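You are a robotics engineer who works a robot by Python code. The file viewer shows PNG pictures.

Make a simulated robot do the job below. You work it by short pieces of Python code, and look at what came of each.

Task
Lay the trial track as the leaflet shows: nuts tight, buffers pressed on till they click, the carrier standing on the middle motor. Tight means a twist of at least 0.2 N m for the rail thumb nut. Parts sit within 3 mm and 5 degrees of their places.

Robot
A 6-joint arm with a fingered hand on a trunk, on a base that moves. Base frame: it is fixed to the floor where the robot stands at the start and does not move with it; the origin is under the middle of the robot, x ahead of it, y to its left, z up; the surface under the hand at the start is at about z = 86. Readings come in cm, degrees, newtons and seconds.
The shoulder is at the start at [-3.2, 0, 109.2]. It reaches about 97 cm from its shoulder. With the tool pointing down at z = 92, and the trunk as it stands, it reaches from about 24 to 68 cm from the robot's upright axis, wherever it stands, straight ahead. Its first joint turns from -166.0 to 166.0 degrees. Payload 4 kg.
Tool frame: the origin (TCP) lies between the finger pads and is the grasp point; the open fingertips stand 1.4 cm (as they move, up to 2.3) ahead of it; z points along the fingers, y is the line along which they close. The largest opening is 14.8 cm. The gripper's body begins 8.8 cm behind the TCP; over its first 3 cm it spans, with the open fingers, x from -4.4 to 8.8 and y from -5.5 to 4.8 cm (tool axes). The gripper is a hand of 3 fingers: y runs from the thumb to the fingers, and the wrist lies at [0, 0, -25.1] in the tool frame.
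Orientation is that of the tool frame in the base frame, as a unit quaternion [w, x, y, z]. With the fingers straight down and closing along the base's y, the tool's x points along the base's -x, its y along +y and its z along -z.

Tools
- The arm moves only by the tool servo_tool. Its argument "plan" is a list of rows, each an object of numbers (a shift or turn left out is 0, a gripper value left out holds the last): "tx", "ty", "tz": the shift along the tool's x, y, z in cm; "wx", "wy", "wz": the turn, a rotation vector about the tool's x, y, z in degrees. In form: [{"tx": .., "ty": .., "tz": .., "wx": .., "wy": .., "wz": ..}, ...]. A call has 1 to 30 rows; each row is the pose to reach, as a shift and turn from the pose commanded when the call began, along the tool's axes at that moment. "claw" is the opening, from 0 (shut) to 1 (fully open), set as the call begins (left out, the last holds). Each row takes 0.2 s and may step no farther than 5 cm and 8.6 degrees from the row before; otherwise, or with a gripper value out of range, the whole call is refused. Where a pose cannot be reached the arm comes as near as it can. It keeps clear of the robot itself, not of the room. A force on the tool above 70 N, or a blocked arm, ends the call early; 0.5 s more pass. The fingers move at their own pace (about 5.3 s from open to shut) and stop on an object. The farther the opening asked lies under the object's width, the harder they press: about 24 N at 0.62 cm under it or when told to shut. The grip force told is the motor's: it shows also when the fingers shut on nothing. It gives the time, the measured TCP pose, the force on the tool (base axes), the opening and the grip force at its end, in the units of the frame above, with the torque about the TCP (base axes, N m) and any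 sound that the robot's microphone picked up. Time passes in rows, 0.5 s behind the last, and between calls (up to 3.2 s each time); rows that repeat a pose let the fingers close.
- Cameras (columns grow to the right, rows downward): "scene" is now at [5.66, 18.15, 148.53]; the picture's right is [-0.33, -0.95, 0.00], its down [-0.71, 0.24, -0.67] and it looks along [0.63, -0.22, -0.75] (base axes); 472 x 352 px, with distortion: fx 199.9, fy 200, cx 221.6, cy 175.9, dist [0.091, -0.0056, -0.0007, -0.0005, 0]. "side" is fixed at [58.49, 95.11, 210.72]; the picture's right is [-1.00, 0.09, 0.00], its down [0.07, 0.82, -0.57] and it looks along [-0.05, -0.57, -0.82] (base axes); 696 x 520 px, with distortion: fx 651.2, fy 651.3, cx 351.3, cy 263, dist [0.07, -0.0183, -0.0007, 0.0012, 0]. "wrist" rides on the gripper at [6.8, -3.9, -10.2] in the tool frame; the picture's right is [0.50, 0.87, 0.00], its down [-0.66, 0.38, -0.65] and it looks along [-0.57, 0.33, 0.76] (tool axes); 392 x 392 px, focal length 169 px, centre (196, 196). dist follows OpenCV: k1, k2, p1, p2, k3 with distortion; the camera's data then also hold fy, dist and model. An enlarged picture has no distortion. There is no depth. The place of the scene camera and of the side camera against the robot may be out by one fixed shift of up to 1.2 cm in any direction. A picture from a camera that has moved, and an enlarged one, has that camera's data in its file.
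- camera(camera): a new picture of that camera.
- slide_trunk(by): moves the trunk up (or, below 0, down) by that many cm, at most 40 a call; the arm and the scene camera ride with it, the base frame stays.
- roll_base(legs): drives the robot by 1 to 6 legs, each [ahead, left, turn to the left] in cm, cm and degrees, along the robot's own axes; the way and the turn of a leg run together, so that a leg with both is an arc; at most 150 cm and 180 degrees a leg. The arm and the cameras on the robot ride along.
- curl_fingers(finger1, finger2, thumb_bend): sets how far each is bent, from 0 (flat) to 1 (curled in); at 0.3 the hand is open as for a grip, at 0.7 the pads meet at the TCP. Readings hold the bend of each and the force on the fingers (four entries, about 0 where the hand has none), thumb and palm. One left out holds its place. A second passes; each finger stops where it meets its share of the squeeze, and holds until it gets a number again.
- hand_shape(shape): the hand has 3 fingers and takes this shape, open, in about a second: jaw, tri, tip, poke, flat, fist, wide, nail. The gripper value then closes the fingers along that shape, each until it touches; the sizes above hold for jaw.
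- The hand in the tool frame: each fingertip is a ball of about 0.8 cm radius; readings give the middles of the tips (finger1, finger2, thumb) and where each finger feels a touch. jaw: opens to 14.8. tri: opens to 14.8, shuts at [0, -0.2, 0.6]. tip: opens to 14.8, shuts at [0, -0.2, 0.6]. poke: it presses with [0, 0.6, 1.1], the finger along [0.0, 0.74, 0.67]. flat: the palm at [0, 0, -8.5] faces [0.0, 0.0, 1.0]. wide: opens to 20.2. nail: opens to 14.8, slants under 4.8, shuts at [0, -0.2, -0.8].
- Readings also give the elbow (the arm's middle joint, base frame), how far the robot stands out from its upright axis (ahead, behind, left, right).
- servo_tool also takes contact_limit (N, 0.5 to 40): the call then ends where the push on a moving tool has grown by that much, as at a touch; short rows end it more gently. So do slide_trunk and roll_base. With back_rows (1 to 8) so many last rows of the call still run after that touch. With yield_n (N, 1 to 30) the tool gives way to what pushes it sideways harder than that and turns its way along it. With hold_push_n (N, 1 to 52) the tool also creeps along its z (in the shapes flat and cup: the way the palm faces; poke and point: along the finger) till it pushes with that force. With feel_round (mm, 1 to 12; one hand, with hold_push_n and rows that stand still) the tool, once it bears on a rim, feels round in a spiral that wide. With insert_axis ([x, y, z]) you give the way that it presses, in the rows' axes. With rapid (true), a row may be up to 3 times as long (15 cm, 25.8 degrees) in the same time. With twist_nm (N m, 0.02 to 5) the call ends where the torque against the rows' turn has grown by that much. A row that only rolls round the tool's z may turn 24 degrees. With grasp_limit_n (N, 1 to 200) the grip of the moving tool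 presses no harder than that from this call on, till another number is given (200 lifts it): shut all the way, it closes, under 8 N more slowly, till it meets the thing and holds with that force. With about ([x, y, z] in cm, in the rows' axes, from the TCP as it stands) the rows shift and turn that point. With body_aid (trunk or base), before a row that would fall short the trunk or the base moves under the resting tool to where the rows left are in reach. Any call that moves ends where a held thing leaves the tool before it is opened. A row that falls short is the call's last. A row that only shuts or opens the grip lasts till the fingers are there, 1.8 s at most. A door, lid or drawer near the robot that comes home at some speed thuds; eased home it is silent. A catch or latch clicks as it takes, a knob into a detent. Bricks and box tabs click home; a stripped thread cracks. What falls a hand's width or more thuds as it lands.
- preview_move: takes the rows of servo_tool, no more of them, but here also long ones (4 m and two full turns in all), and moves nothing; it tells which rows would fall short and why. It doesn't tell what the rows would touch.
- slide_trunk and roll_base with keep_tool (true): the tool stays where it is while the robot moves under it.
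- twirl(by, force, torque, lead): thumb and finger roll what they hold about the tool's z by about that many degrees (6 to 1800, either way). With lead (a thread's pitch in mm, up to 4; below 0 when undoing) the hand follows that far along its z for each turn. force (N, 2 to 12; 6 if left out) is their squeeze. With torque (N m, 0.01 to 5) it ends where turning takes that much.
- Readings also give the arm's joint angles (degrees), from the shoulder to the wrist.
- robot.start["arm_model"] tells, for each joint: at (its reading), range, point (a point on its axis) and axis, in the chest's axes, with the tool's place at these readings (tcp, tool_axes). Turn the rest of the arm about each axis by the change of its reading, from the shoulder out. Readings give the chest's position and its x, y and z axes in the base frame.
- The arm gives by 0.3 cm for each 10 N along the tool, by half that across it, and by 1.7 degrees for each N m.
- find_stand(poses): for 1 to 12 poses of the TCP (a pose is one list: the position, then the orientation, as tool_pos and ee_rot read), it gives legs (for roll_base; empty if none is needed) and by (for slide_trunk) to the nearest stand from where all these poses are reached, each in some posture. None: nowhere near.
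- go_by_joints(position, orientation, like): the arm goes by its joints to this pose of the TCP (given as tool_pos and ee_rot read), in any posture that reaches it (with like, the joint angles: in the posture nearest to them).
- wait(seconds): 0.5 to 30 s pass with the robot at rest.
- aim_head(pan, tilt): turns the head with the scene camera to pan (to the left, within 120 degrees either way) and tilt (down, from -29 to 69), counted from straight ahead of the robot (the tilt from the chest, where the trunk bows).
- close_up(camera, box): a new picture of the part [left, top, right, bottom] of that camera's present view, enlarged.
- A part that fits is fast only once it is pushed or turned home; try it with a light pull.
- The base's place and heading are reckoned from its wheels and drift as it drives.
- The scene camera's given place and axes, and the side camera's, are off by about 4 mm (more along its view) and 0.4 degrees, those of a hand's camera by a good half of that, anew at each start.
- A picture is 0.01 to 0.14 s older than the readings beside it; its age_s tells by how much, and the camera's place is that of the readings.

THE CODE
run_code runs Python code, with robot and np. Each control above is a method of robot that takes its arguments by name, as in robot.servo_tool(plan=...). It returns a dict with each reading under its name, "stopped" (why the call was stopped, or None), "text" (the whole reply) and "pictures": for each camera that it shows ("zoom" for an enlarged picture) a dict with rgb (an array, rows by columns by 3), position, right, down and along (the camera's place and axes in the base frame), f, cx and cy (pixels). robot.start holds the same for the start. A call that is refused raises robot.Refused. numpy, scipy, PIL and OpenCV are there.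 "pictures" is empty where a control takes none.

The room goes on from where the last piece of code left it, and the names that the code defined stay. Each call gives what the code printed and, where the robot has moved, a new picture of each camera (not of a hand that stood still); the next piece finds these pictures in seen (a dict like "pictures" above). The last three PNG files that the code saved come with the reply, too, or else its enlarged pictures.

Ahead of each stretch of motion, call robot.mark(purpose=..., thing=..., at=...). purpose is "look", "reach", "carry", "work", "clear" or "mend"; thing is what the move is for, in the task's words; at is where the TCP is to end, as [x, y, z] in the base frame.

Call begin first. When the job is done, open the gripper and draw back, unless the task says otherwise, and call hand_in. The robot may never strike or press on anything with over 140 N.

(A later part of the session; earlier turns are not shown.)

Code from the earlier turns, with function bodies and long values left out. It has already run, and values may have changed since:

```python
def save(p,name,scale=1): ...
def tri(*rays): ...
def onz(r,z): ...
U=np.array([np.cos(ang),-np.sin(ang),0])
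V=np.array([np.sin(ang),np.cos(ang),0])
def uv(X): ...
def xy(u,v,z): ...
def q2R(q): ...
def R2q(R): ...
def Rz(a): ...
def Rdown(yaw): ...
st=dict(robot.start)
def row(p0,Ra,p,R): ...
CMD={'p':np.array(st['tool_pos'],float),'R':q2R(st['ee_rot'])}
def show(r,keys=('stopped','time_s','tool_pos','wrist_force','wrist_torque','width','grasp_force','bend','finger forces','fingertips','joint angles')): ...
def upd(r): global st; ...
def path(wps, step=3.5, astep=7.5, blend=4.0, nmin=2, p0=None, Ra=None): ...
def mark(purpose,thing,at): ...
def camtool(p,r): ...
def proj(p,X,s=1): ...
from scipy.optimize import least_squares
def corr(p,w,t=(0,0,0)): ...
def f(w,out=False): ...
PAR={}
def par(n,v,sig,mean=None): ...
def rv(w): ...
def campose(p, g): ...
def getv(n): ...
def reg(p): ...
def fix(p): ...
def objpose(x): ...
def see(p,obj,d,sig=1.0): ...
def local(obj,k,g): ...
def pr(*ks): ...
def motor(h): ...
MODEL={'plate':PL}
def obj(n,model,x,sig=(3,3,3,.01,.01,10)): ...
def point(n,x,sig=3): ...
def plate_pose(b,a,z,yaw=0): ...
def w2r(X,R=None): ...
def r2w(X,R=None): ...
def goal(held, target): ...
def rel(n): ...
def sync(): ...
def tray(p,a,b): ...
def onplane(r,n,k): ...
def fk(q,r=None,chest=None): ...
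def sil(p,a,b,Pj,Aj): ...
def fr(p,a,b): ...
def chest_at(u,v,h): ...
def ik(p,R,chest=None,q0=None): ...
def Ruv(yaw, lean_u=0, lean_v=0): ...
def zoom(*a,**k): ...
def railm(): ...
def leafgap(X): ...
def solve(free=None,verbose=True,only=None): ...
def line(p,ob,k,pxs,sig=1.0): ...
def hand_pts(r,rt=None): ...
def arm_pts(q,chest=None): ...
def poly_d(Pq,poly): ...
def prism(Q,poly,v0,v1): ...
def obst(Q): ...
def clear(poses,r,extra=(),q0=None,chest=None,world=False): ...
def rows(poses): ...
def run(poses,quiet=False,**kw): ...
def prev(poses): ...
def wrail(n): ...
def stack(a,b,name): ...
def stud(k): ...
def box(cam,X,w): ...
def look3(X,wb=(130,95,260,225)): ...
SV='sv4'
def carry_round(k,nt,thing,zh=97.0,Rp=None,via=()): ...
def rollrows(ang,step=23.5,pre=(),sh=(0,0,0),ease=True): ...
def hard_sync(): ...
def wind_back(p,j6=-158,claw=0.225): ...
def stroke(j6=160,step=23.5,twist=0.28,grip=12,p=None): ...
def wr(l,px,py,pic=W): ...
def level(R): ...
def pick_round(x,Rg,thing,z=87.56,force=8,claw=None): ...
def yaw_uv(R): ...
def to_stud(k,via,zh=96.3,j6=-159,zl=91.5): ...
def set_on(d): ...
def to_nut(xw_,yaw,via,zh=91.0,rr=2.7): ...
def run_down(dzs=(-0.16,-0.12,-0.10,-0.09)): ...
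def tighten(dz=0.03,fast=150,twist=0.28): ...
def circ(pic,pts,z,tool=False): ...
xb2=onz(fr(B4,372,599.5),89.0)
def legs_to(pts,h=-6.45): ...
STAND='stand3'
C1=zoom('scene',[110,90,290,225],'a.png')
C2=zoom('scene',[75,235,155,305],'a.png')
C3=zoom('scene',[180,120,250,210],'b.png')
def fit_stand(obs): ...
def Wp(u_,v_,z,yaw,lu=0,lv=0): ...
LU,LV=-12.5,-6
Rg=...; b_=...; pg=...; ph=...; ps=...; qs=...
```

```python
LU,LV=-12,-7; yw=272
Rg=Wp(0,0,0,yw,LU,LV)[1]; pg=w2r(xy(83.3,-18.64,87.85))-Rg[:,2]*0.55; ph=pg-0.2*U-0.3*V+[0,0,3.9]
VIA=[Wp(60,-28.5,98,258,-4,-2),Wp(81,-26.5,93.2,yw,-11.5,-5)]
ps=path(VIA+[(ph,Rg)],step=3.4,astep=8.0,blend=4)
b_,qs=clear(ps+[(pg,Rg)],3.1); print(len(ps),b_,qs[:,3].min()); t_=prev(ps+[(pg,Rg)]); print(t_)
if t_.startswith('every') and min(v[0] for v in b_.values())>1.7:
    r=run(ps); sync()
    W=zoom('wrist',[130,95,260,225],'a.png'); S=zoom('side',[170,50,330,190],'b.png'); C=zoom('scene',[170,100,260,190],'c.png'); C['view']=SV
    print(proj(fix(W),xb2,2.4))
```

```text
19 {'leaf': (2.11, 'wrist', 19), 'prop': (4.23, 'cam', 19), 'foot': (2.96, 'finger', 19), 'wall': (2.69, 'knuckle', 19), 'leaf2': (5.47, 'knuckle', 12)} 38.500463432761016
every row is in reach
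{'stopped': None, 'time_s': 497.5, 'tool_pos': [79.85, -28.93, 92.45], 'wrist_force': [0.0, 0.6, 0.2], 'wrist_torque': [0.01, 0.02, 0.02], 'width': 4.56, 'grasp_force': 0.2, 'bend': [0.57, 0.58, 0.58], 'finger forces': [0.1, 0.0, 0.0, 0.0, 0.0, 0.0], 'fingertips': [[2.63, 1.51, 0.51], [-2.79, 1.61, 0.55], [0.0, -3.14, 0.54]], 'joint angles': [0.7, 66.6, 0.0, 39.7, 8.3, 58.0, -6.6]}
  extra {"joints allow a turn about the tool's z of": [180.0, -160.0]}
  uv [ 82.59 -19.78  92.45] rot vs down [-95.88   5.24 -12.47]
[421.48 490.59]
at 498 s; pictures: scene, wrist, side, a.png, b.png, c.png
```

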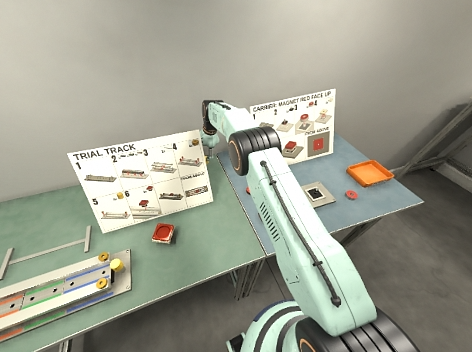

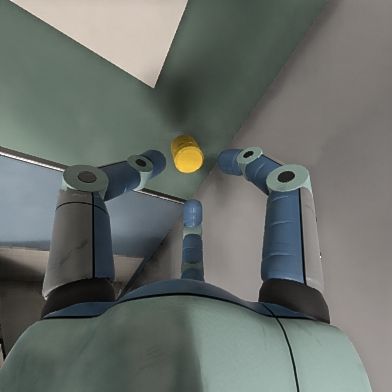

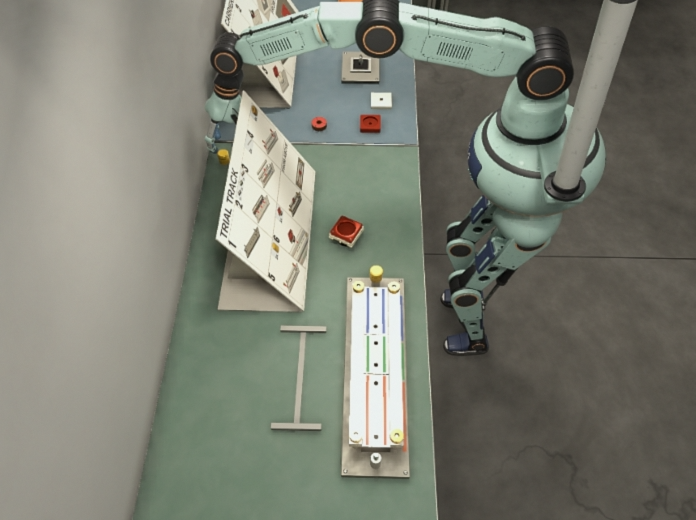

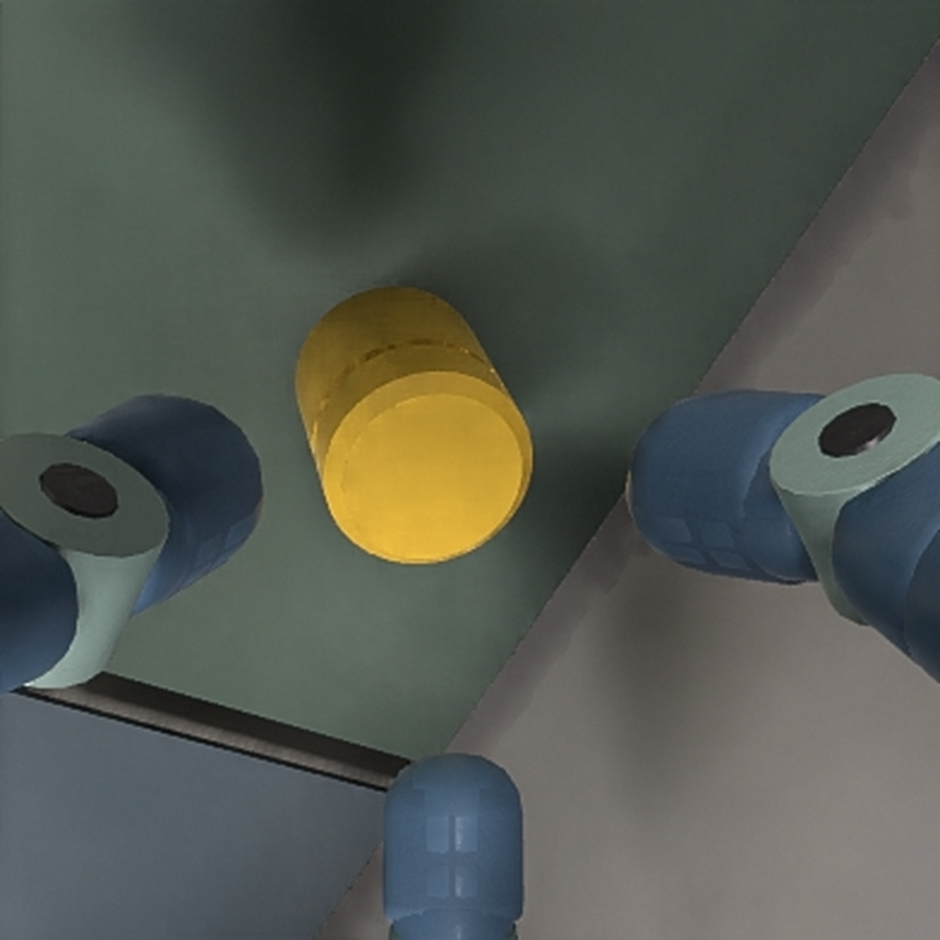

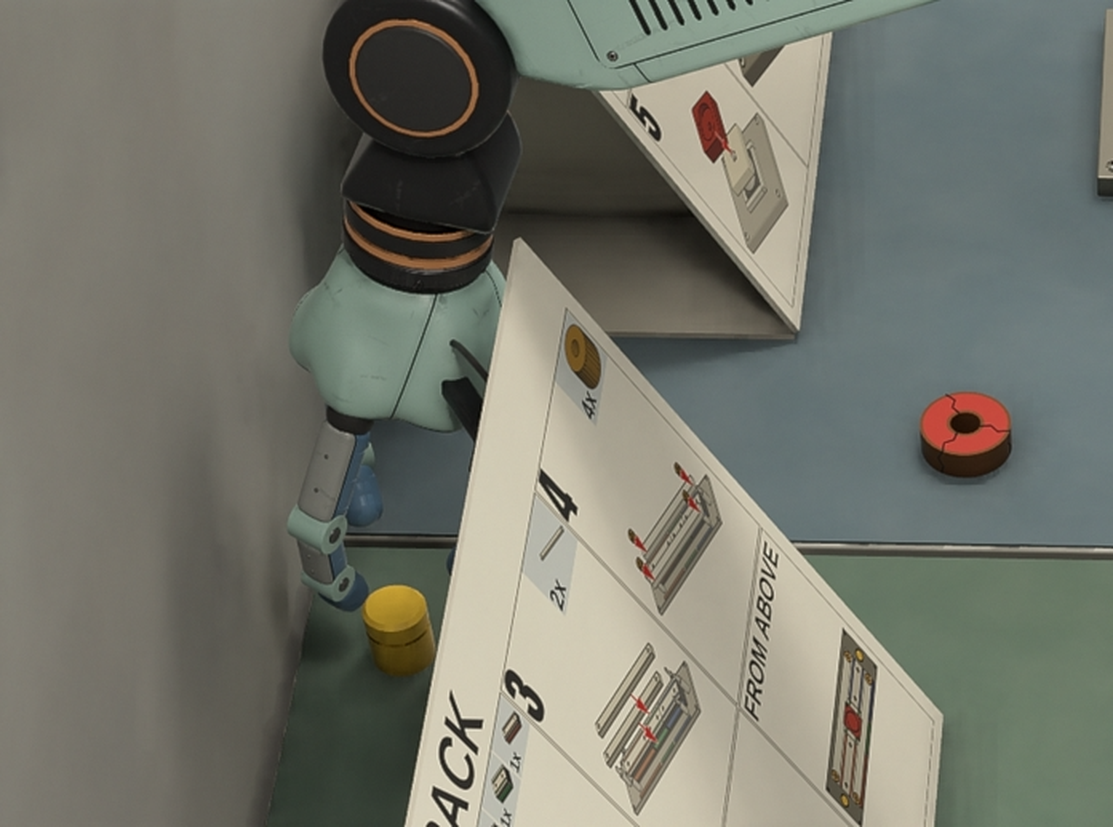

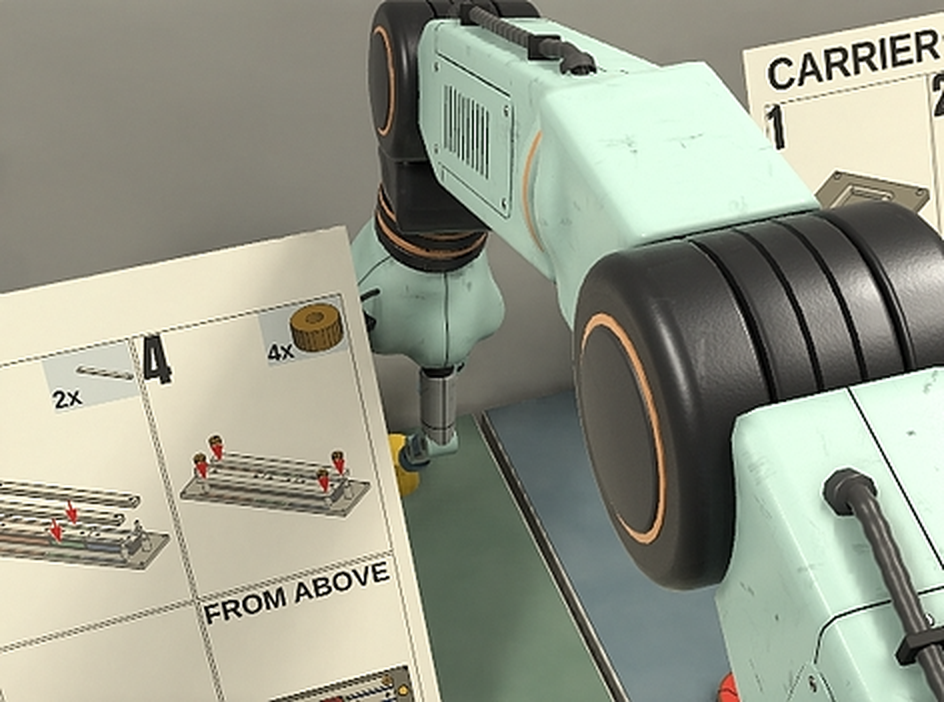

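```python
a=circ(W,[(339,492),(445,392),(521,462),(418,559),(375,419),(490,527)],89.0); print(uv(a[0]),a[1:])
xg=w2r(np.r_[a[0][:2],87.85]); pg=xg-Rg[:,2]*0.55
print(clear([(pg,Rg)],3.1)[0])
r=pick_round(pg,Rg,'buffer',z=pg[2],force=14,claw=0.29)
W=zoom('wrist',[130,95,260,225],'a.png'); S=zoom('side',[190,110,280,180],'b.png')
```

```text
[ 83.31 -18.45  89.  ] (np.float64(1.187), np.float64(0.038))
{'leaf': (1.92, 'wrist', 0), 'prop': (4.04, 'cam', 0), 'foot': (2.8, 'finger', 0), 'wall': (2.68, 'knuckle', 0), 'leaf2': (13.38, 'wrist', 0)}
{'stopped': None, 'time_s': 499.8, 'tool_pos': [80.41, -28.66, 88.33], 'wrist_force': [-0.3, 0.1, -0.4], 'wrist_torque': [-0.01, -0.02, 0.02], 'width': 4.3, 'grasp_force': 0.1, 'bend': [0.59, 0.59, 0.58], 'finger forces': [0.1, 0.0, 0.0, 0.1, 0.1, 0.1], 'fingertips': [[2.45, 1.41, 0.52], [-2.46, 1.42, 0.59], [-0.02, -2.86, 0.6]], 'joint angles': [0.5, 71.0, 0.0, 37.3, 8.8, 55.6, -7.0]}
  extra {"joints allow a turn about the tool's z of": [180.0, -160.0]}
  uv [ 83.12 -19.45  88.33] rot vs down [-96.01   5.44 -13.06]
{'stopped': None, 'time_s': 501.2, 'tool_pos': [80.42, -28.66, 88.31], 'wrist_force': [-0.1, 0.9, -0.6], 'wrist_torque': [0.0, -0.01, 0.01], 'width': 2.49, 'grasp_force': 14.0, 'bend': [0.65, 0.64, 0.63], 'finger forces': [13.1, 12.5, 0.0, 0.1, 12.0, 0.1], 'fingertips': [[1.56, 0.85, 0.47], [-1.77, 0.9, 0.55], [-0.01, -1.78, 0.56]], 'joint angles': [0.6, 71.1, 0.0, 37.3, 8.8, 55.6, -7.0]}
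  extra {'mean force': [0.0, 0.11, -0.13], 'touch': [[1.15, 0.68, 0.44], [-1.27, 0.76, 0.55], [0.01, -1.29, 0.64]], "joints allow a turn about the tool's z of": [180.0, -160.0]}
  uv [ 83.13 -19.44  88.31] rot vs down [-96.01   5.44 -13.06]
at 501 s; pictures: scene, wrist, side, a.png, b.png
```

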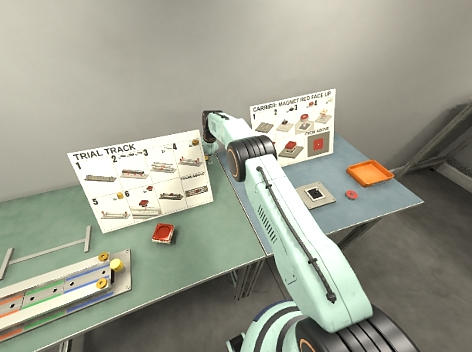

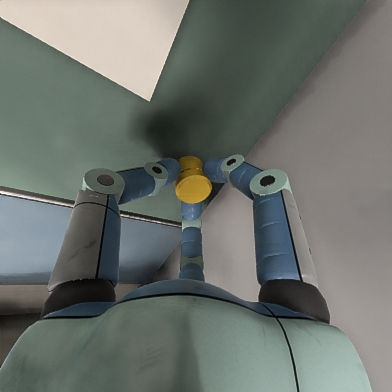

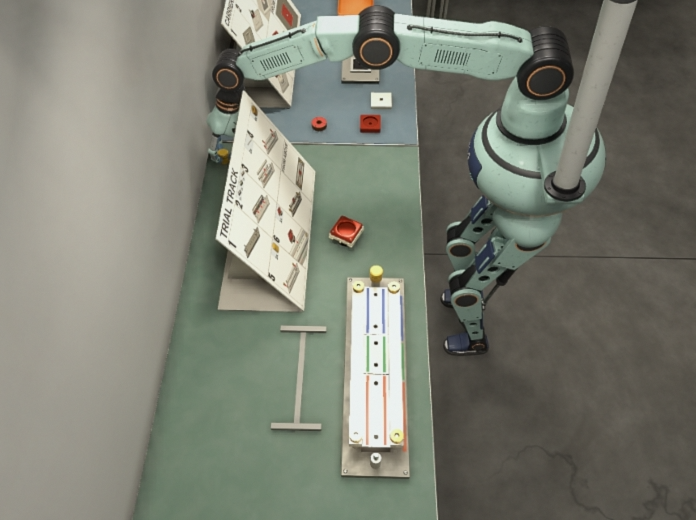

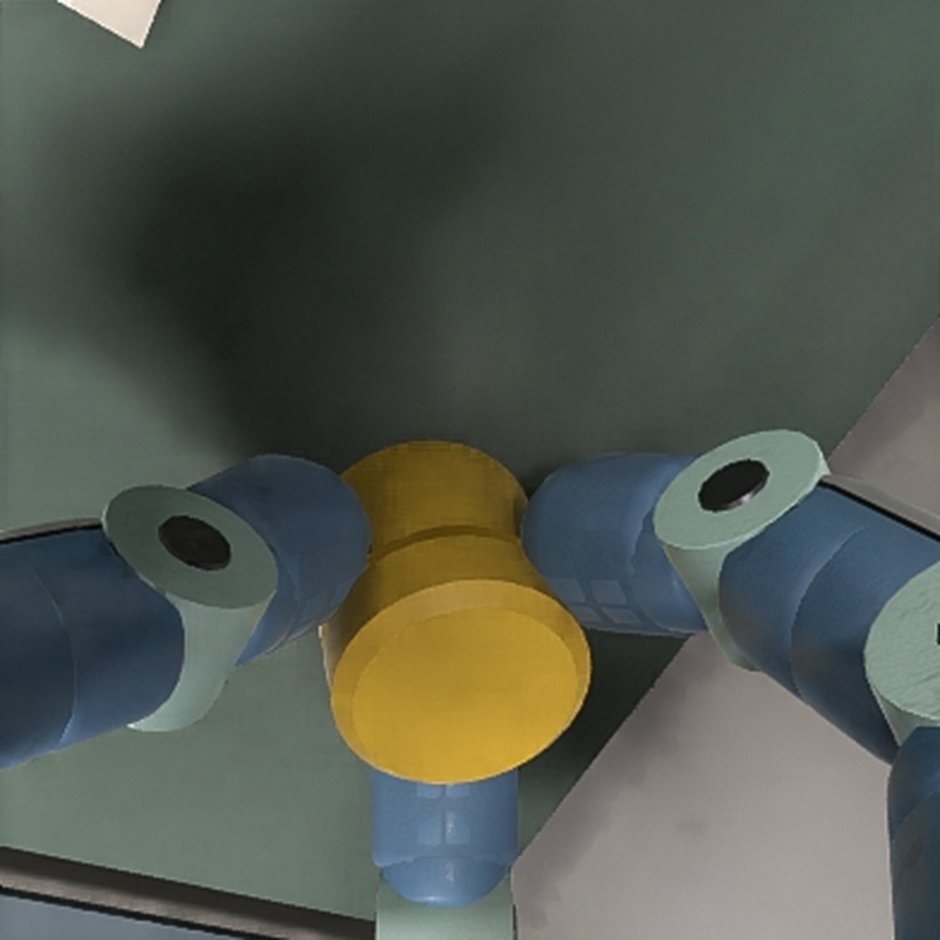

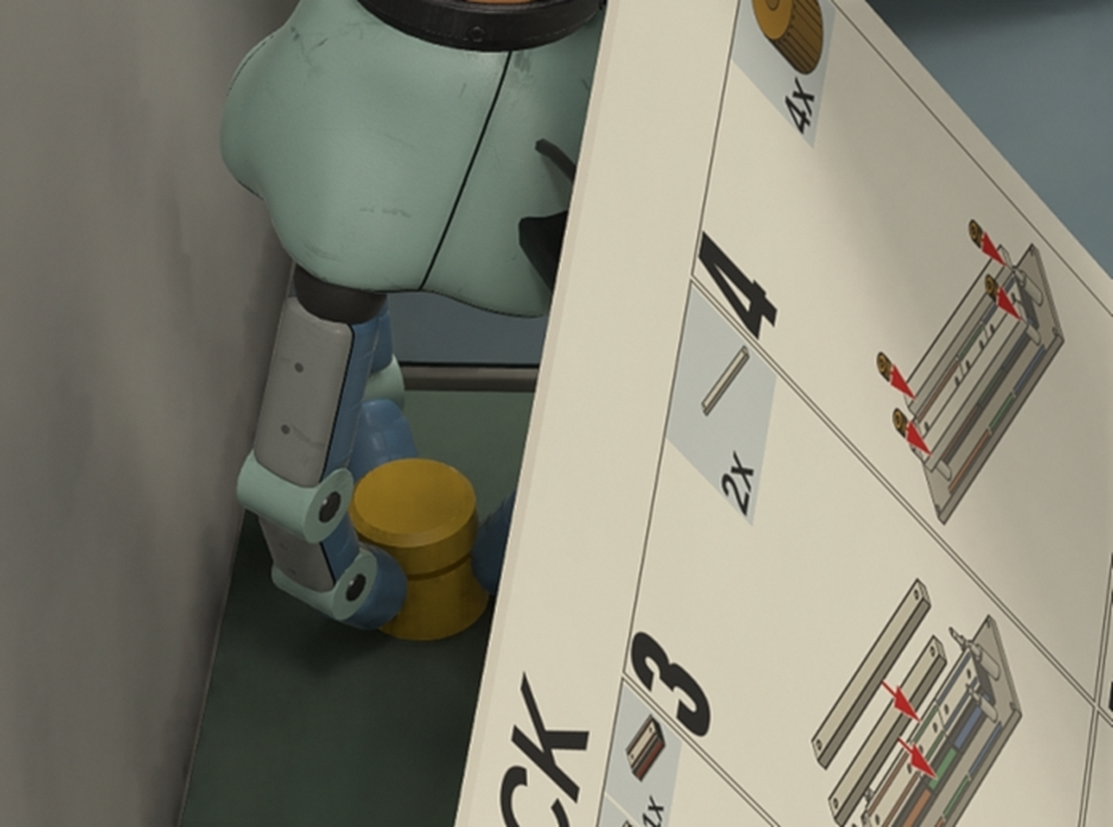

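```python
Rgrip=q2R(st['ee_rot']); ax_t=Rgrip.T@np.array([0,0,-1.0]); print('buffer axis in tool',ax_t)
W_g=W
sync(); Rc=CMD['R'].copy(); p=CMD['p'].copy()
Rr=lambda a_:Rz(a_)@Rc
ps=path([(p+[0,0,3.6]-0.6*V,Rc),(w2r(xy(81,-26.5,93.5)),Rc),(w2r(xy(58,-28.5,98.5)),Rr(-10)),(w2r(xy(45,-17,100.5)),Rr(-22)),(w2r(xy(42.6,2.5,100.5)),Rr(-32))],step=3.6,astep=8.0,blend=4.5)
b_,qs=clear(ps,1.9,extra=[('buffer',np.array([0,0,1.2]),2.1)]); print(len(ps),b_,qs[-1]); t_=prev(ps); print(t_)
if t_.startswith('every') and min(v[0] for v in b_.values())>1.6:
    mark('carry','buffer',w2r(np.r_[stud('bL')[:2],92.8]))
    r=run(ps); sync()
    W=zoom('wrist',[130,95,260,225],'a.png')
    WC2=zoom('wrist',[0,0,392,392],'b.png')
    CC=zoom('scene',box('scene',w2r(xy(47,5,95)),70),'c.png'); CC['view']=SV
```

```text
buffer axis in tool [-0.12 -0.22  0.97]
23 {'leaf': (2.2, 'wrist', 0), 'prop': (4.35, 'cam', 0), 'foot': (4.11, 'finger', 0), 'wall': (2.84, 'knuckle', 0), 'leaf2': (6.2, 'knuckle', 6)} [-39.78  13.86   0.   128.79 -27.92  26.06  93.64]
every row is in reach
{'stopped': None, 'time_s': 506.3, 'tool_pos': [42.56, -2.76, 100.35], 'wrist_force': [0.8, -0.2, 0.2], 'wrist_torque': [0.0, 0.03, -0.01], 'width': 2.51, 'grasp_force': 14.0, 'bend': [0.65, 0.64, 0.63], 'finger forces': [14.0, 12.5, 0.0, 0.0, 11.0, 0.1], 'fingertips': [[1.56, 0.85, 0.47], [-1.79, 0.99, 0.47], [-0.01, -1.78, 0.56]], 'joint angles': [-39.9, 14.0, 0.0, 128.9, -28.8, 26.1, 94.3]}
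  extra {'touch': [[1.08, 0.71, 0.46], [-1.35, 0.8, 0.51], [0.09, -1.3, 0.54]], "joints allow a turn about the tool's z of": [80.0, -260.0]}
  uv [ 42.6    2.04 100.35] rot vs down [-126.75   -2.62  -14.04]
at 506 s; pictures: scene, wrist, side, a.png, b.png, c.png
```

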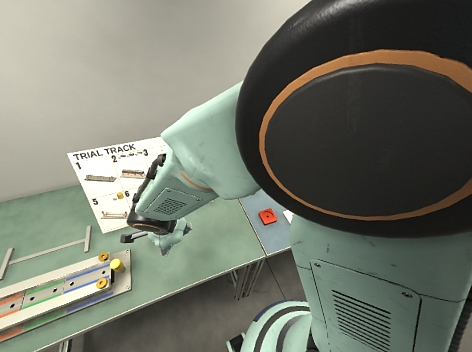

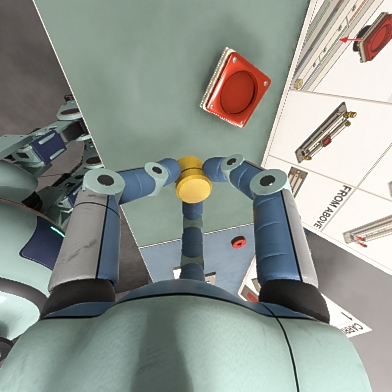

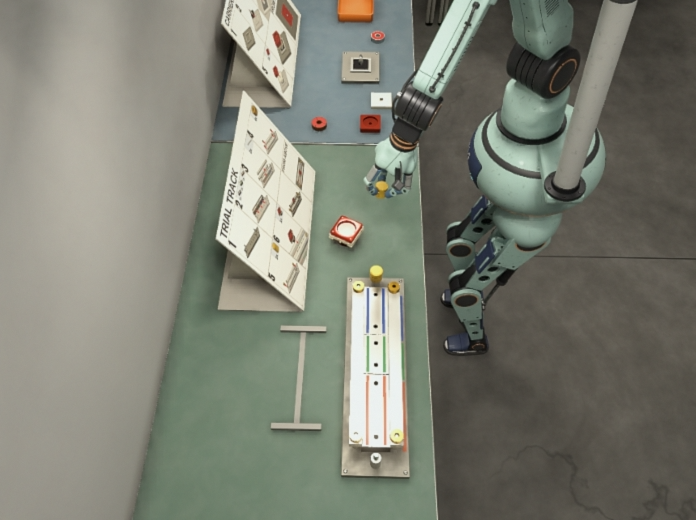

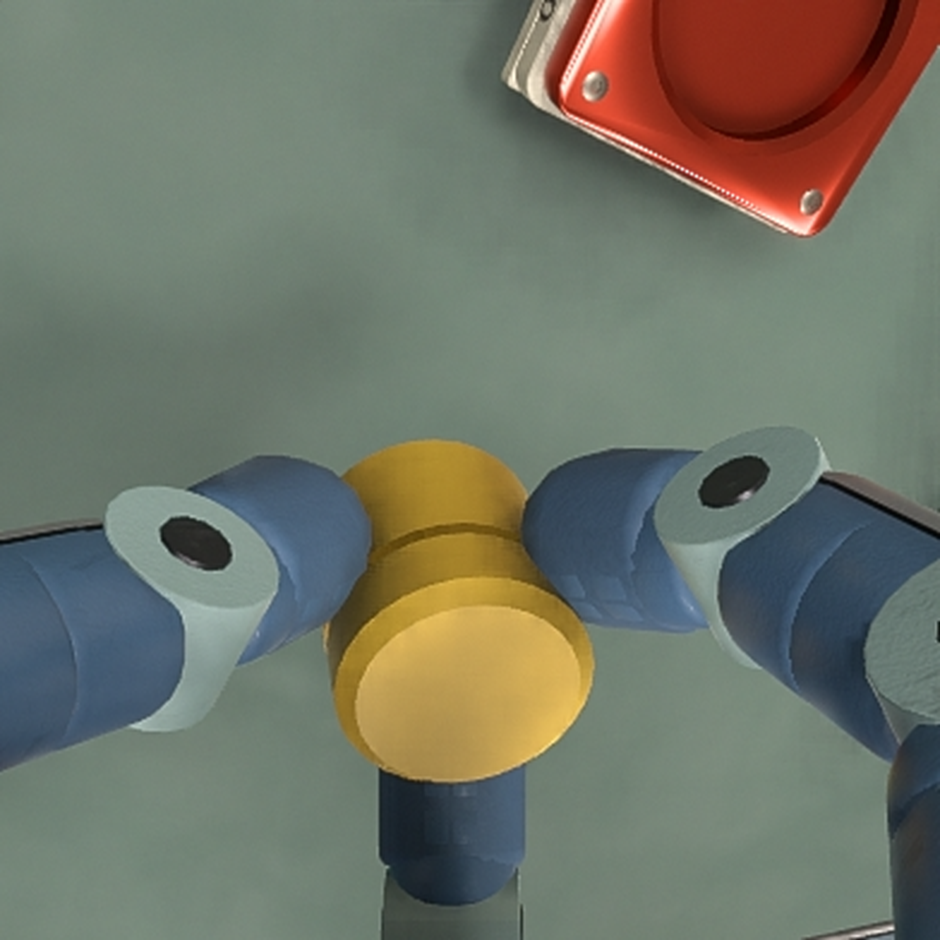

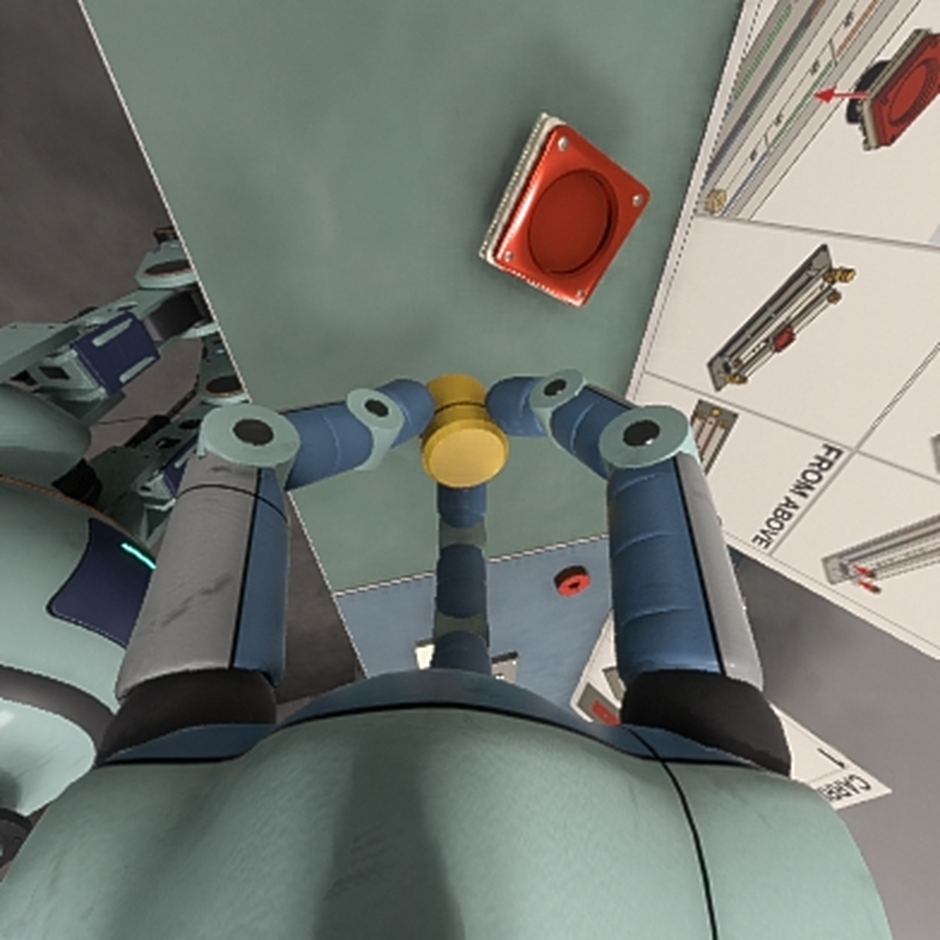

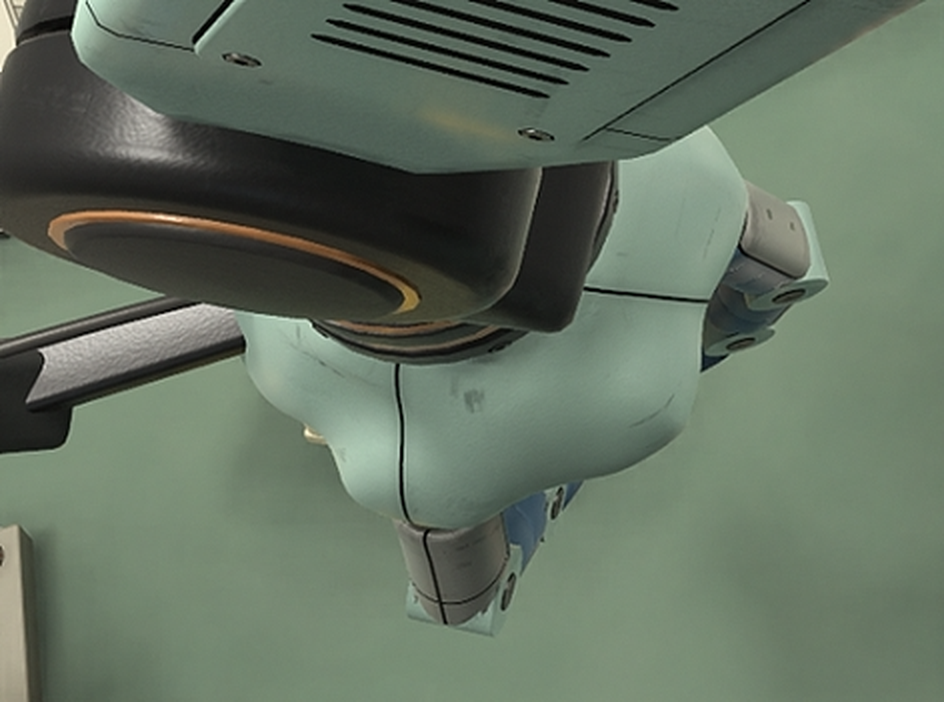

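```python
WC2=zoom('wrist',[190,40,280,130],'c.png'); SC=zoom('side',box('side',xy(50.7,6.1,89),45),'b.png')
lg=legs_to([(9.0,37.3)]); print(lg)
r=upd(robot.roll_base(legs=lg)); show(r); print(r['robot x, y, heading'],uv(r2w(np.r_[r['robot x, y, heading'][:2],0])))
par('stand4',getv('stand3'),[1.5]*3); STAND='stand4'; hard_sync()
W=zoom('wrist',[130,95,260,225],'a.png')
```

```text
[[0.68, 58.11, 0.0]]
{'stopped': None, 'time_s': 511.9, 'tool_pos': [51.05, 54.12, 100.46], 'wrist_force': [0.2, -0.2, -0.4], 'wrist_torque': [0.0, 0.03, 0.02], 'width': 2.51, 'grasp_force': 13.8, 'bend': [0.65, 0.64, 0.63], 'finger forces': [13.5, 12.9, 0.0, 0.0, 10.5, 0.1], 'fingertips': [[1.56, 0.85, 0.47], [-1.68, 0.98, 0.54], [-0.01, -1.78, 0.56]], 'joint angles': [-39.9, 13.9, 0.0, 128.9, -28.6, 26.1, 94.1]}
  extra {'touch': [[1.12, 0.73, 0.54], [-1.33, 0.82, 0.48], [0.14, -1.25, 0.66]]}
  uv [ 44.65  59.51 100.46] rot vs down [-126.92   -2.54  -13.98]
[13.81, 35.58, -7.6] [ 9.12 36.74  0.  ]
at 512 s; pictures: scene, wrist, side, c.png, b.png, a.png
```

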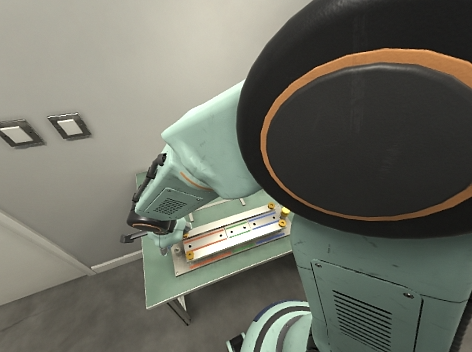

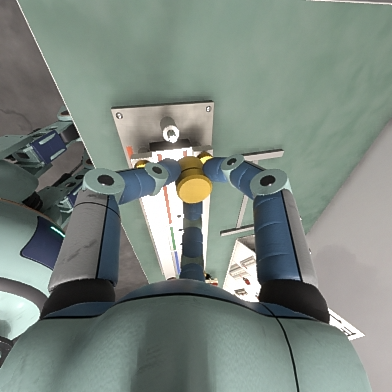

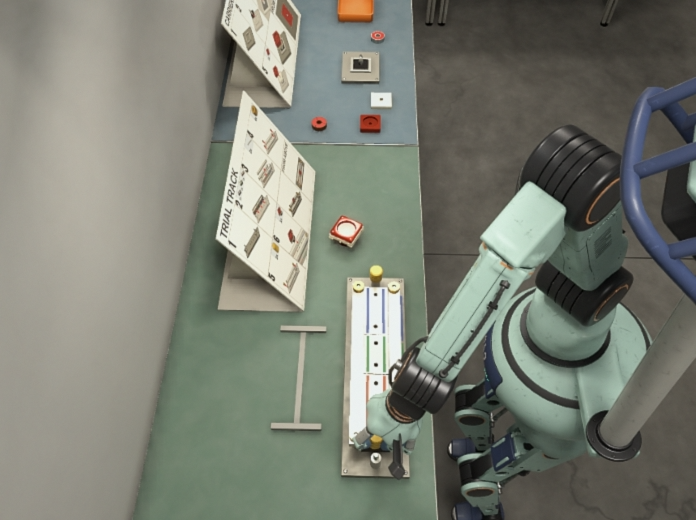

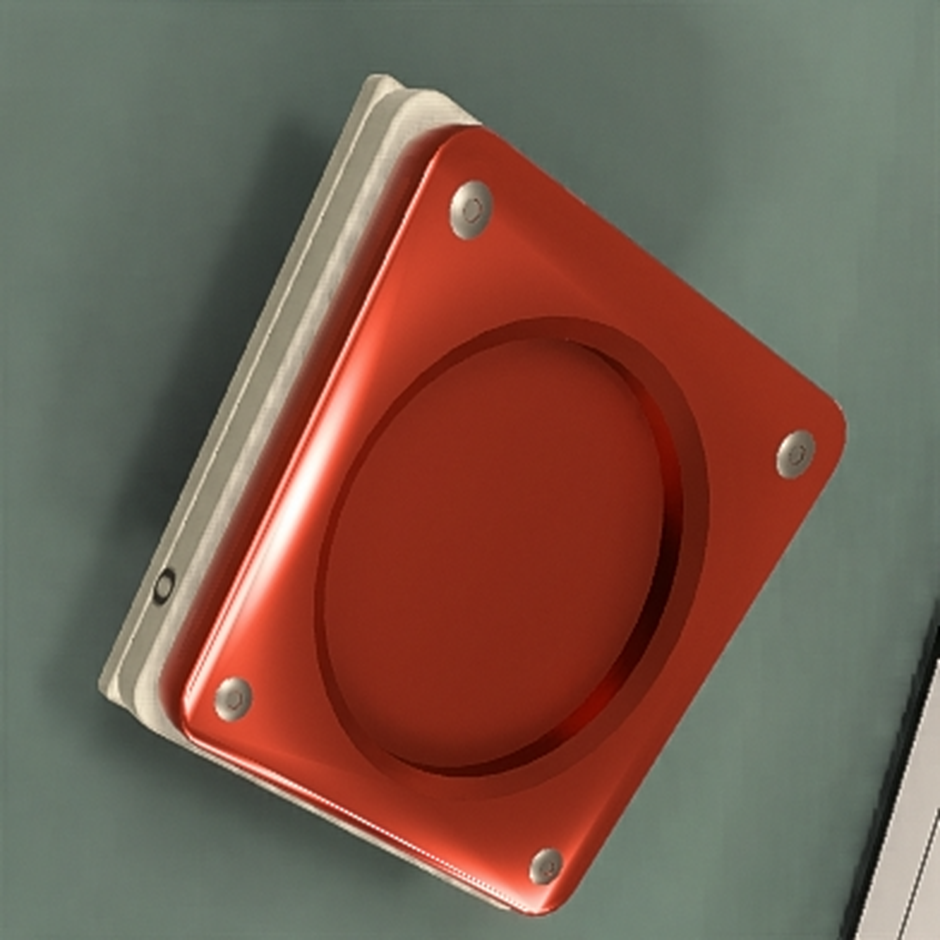

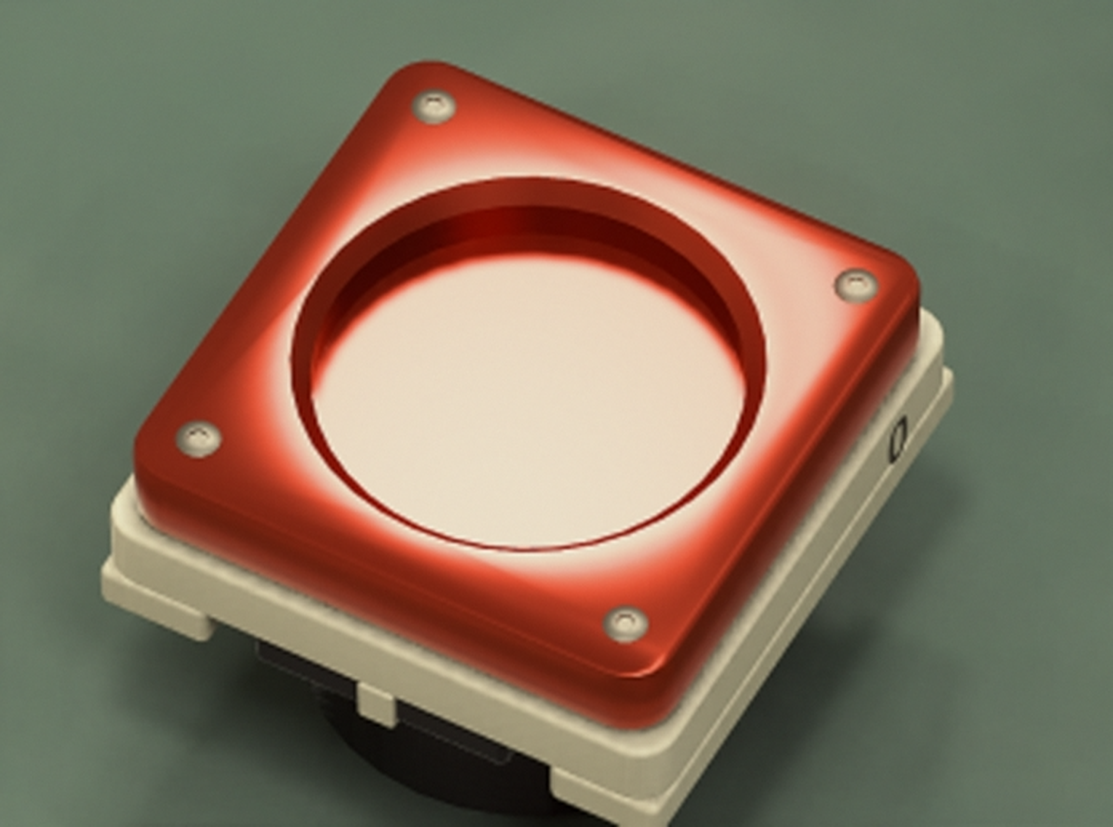

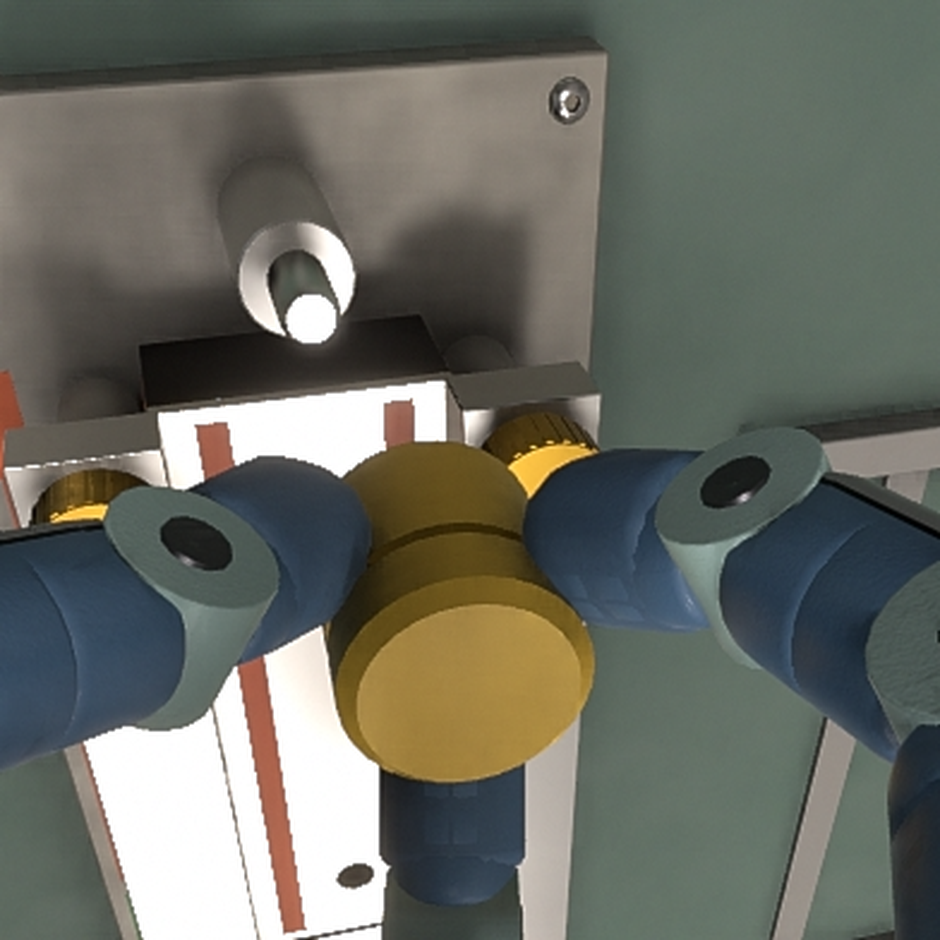

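```python
tp_=[(356,705),(484,604),(582,678),(452,778),(400,631),(545,745),(550,622),(385,760)]
for dz in (0.5,0.68,0.85): print(dz,circ(W,tp_,st['tool_pos'][2]+dz))
bw=w2r(circ(W,tp_,st['tool_pos'][2]+0.68)[0]); off=bw-np.array(st['tool_pos']); print('off',off)
print('bottom',w2r(circ(W,[(435,441),(380,452),(345,473),(490,456),(522,490)],bw[2]-3)[0])-bw, [np.linalg.norm((w2r(onz(fr(W,*q_),bw[2]-3))-bw)[:2]).round(2) for q_ in [(435,441),(380,452),(345,473),(490,456),(522,490)]])
sx=w2r(onz(fr(W,311,319),92.15)); print('pin',sx,uv(r2w(sx)),sx-bw)
ph=np.r_[(sx-off)[:2],97.5]; Rc=CMD['R']
t_=prev([(ph,Rc),(np.r_[ph[:2],92.2],Rc)]); print(t_, ik(np.r_[ph[:2],92.6],Rc))
if t_.startswith('every'):
    r=run(path([(ph,Rc)],step=1.6),claw=0.0,grasp_limit_n=18); sync()
    W=zoom('wrist',[130,95,260,225],'a.png'); S=zoom('side',box('side',stud('bL')+[0,0,2],60),'b.png'); C=zoom('scene',[165,195,295,285],'c.png'); C['view']=SV
```

```text
0.5 (array([ 50.27,  54.27, 100.96]), np.float64(1.221), np.float64(0.036))
0.68 (array([ 50.25,  54.43, 101.14]), np.float64(1.198), np.float64(0.035))
0.85 (array([ 50.22,  54.59, 101.31]), np.float64(1.177), np.float64(0.035))
off [ 0.1  -0.16  0.68]
bottom [ 0.1  -0.06 -3.  ] [np.float64(1.4), np.float64(1.34), np.float64(1.32), np.float64(1.46), np.float64(1.5)]
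pin [50.9  54.41 92.15] [43.5  60.15 92.15] [-0.25  0.45 -8.99]
every row is in reach (array([-40.1 ,  25.33,   0.  , 130.2 , -49.75,  16.17, 116.79]), np.float64(8.982959681021305e-14))
{'stopped': None, 'time_s': 513.0, 'tool_pos': [50.73, 54.7, 97.47], 'wrist_force': [-0.8, 1.1, -0.1], 'wrist_torque': [-0.01, 0.02, 0.01], 'width': 2.51, 'grasp_force': 17.8, 'bend': [0.65, 0.64, 0.63], 'finger forces': [16.7, 16.5, 0.0, 0.1, 14.1, 0.1], 'fingertips': [[1.56, 0.85, 0.47], [-1.68, 0.98, 0.54], [-0.01, -1.78, 0.56]], 'joint angles': [-40.4, 18.0, 0.0, 129.8, -34.7, 22.0, 101.2]}
  extra {'touch': [[1.18, 0.74, 0.49], [-1.29, 0.79, 0.54], [0.07, -1.36, 0.59]], "joints allow a turn about the tool's z of": [70.0, -270.0]}
  uv [44.26 60.05 97.47] rot vs down [-126.92   -2.54  -13.98]
at 513 s; pictures: scene, wrist, side, a.png, b.png, c.png
```

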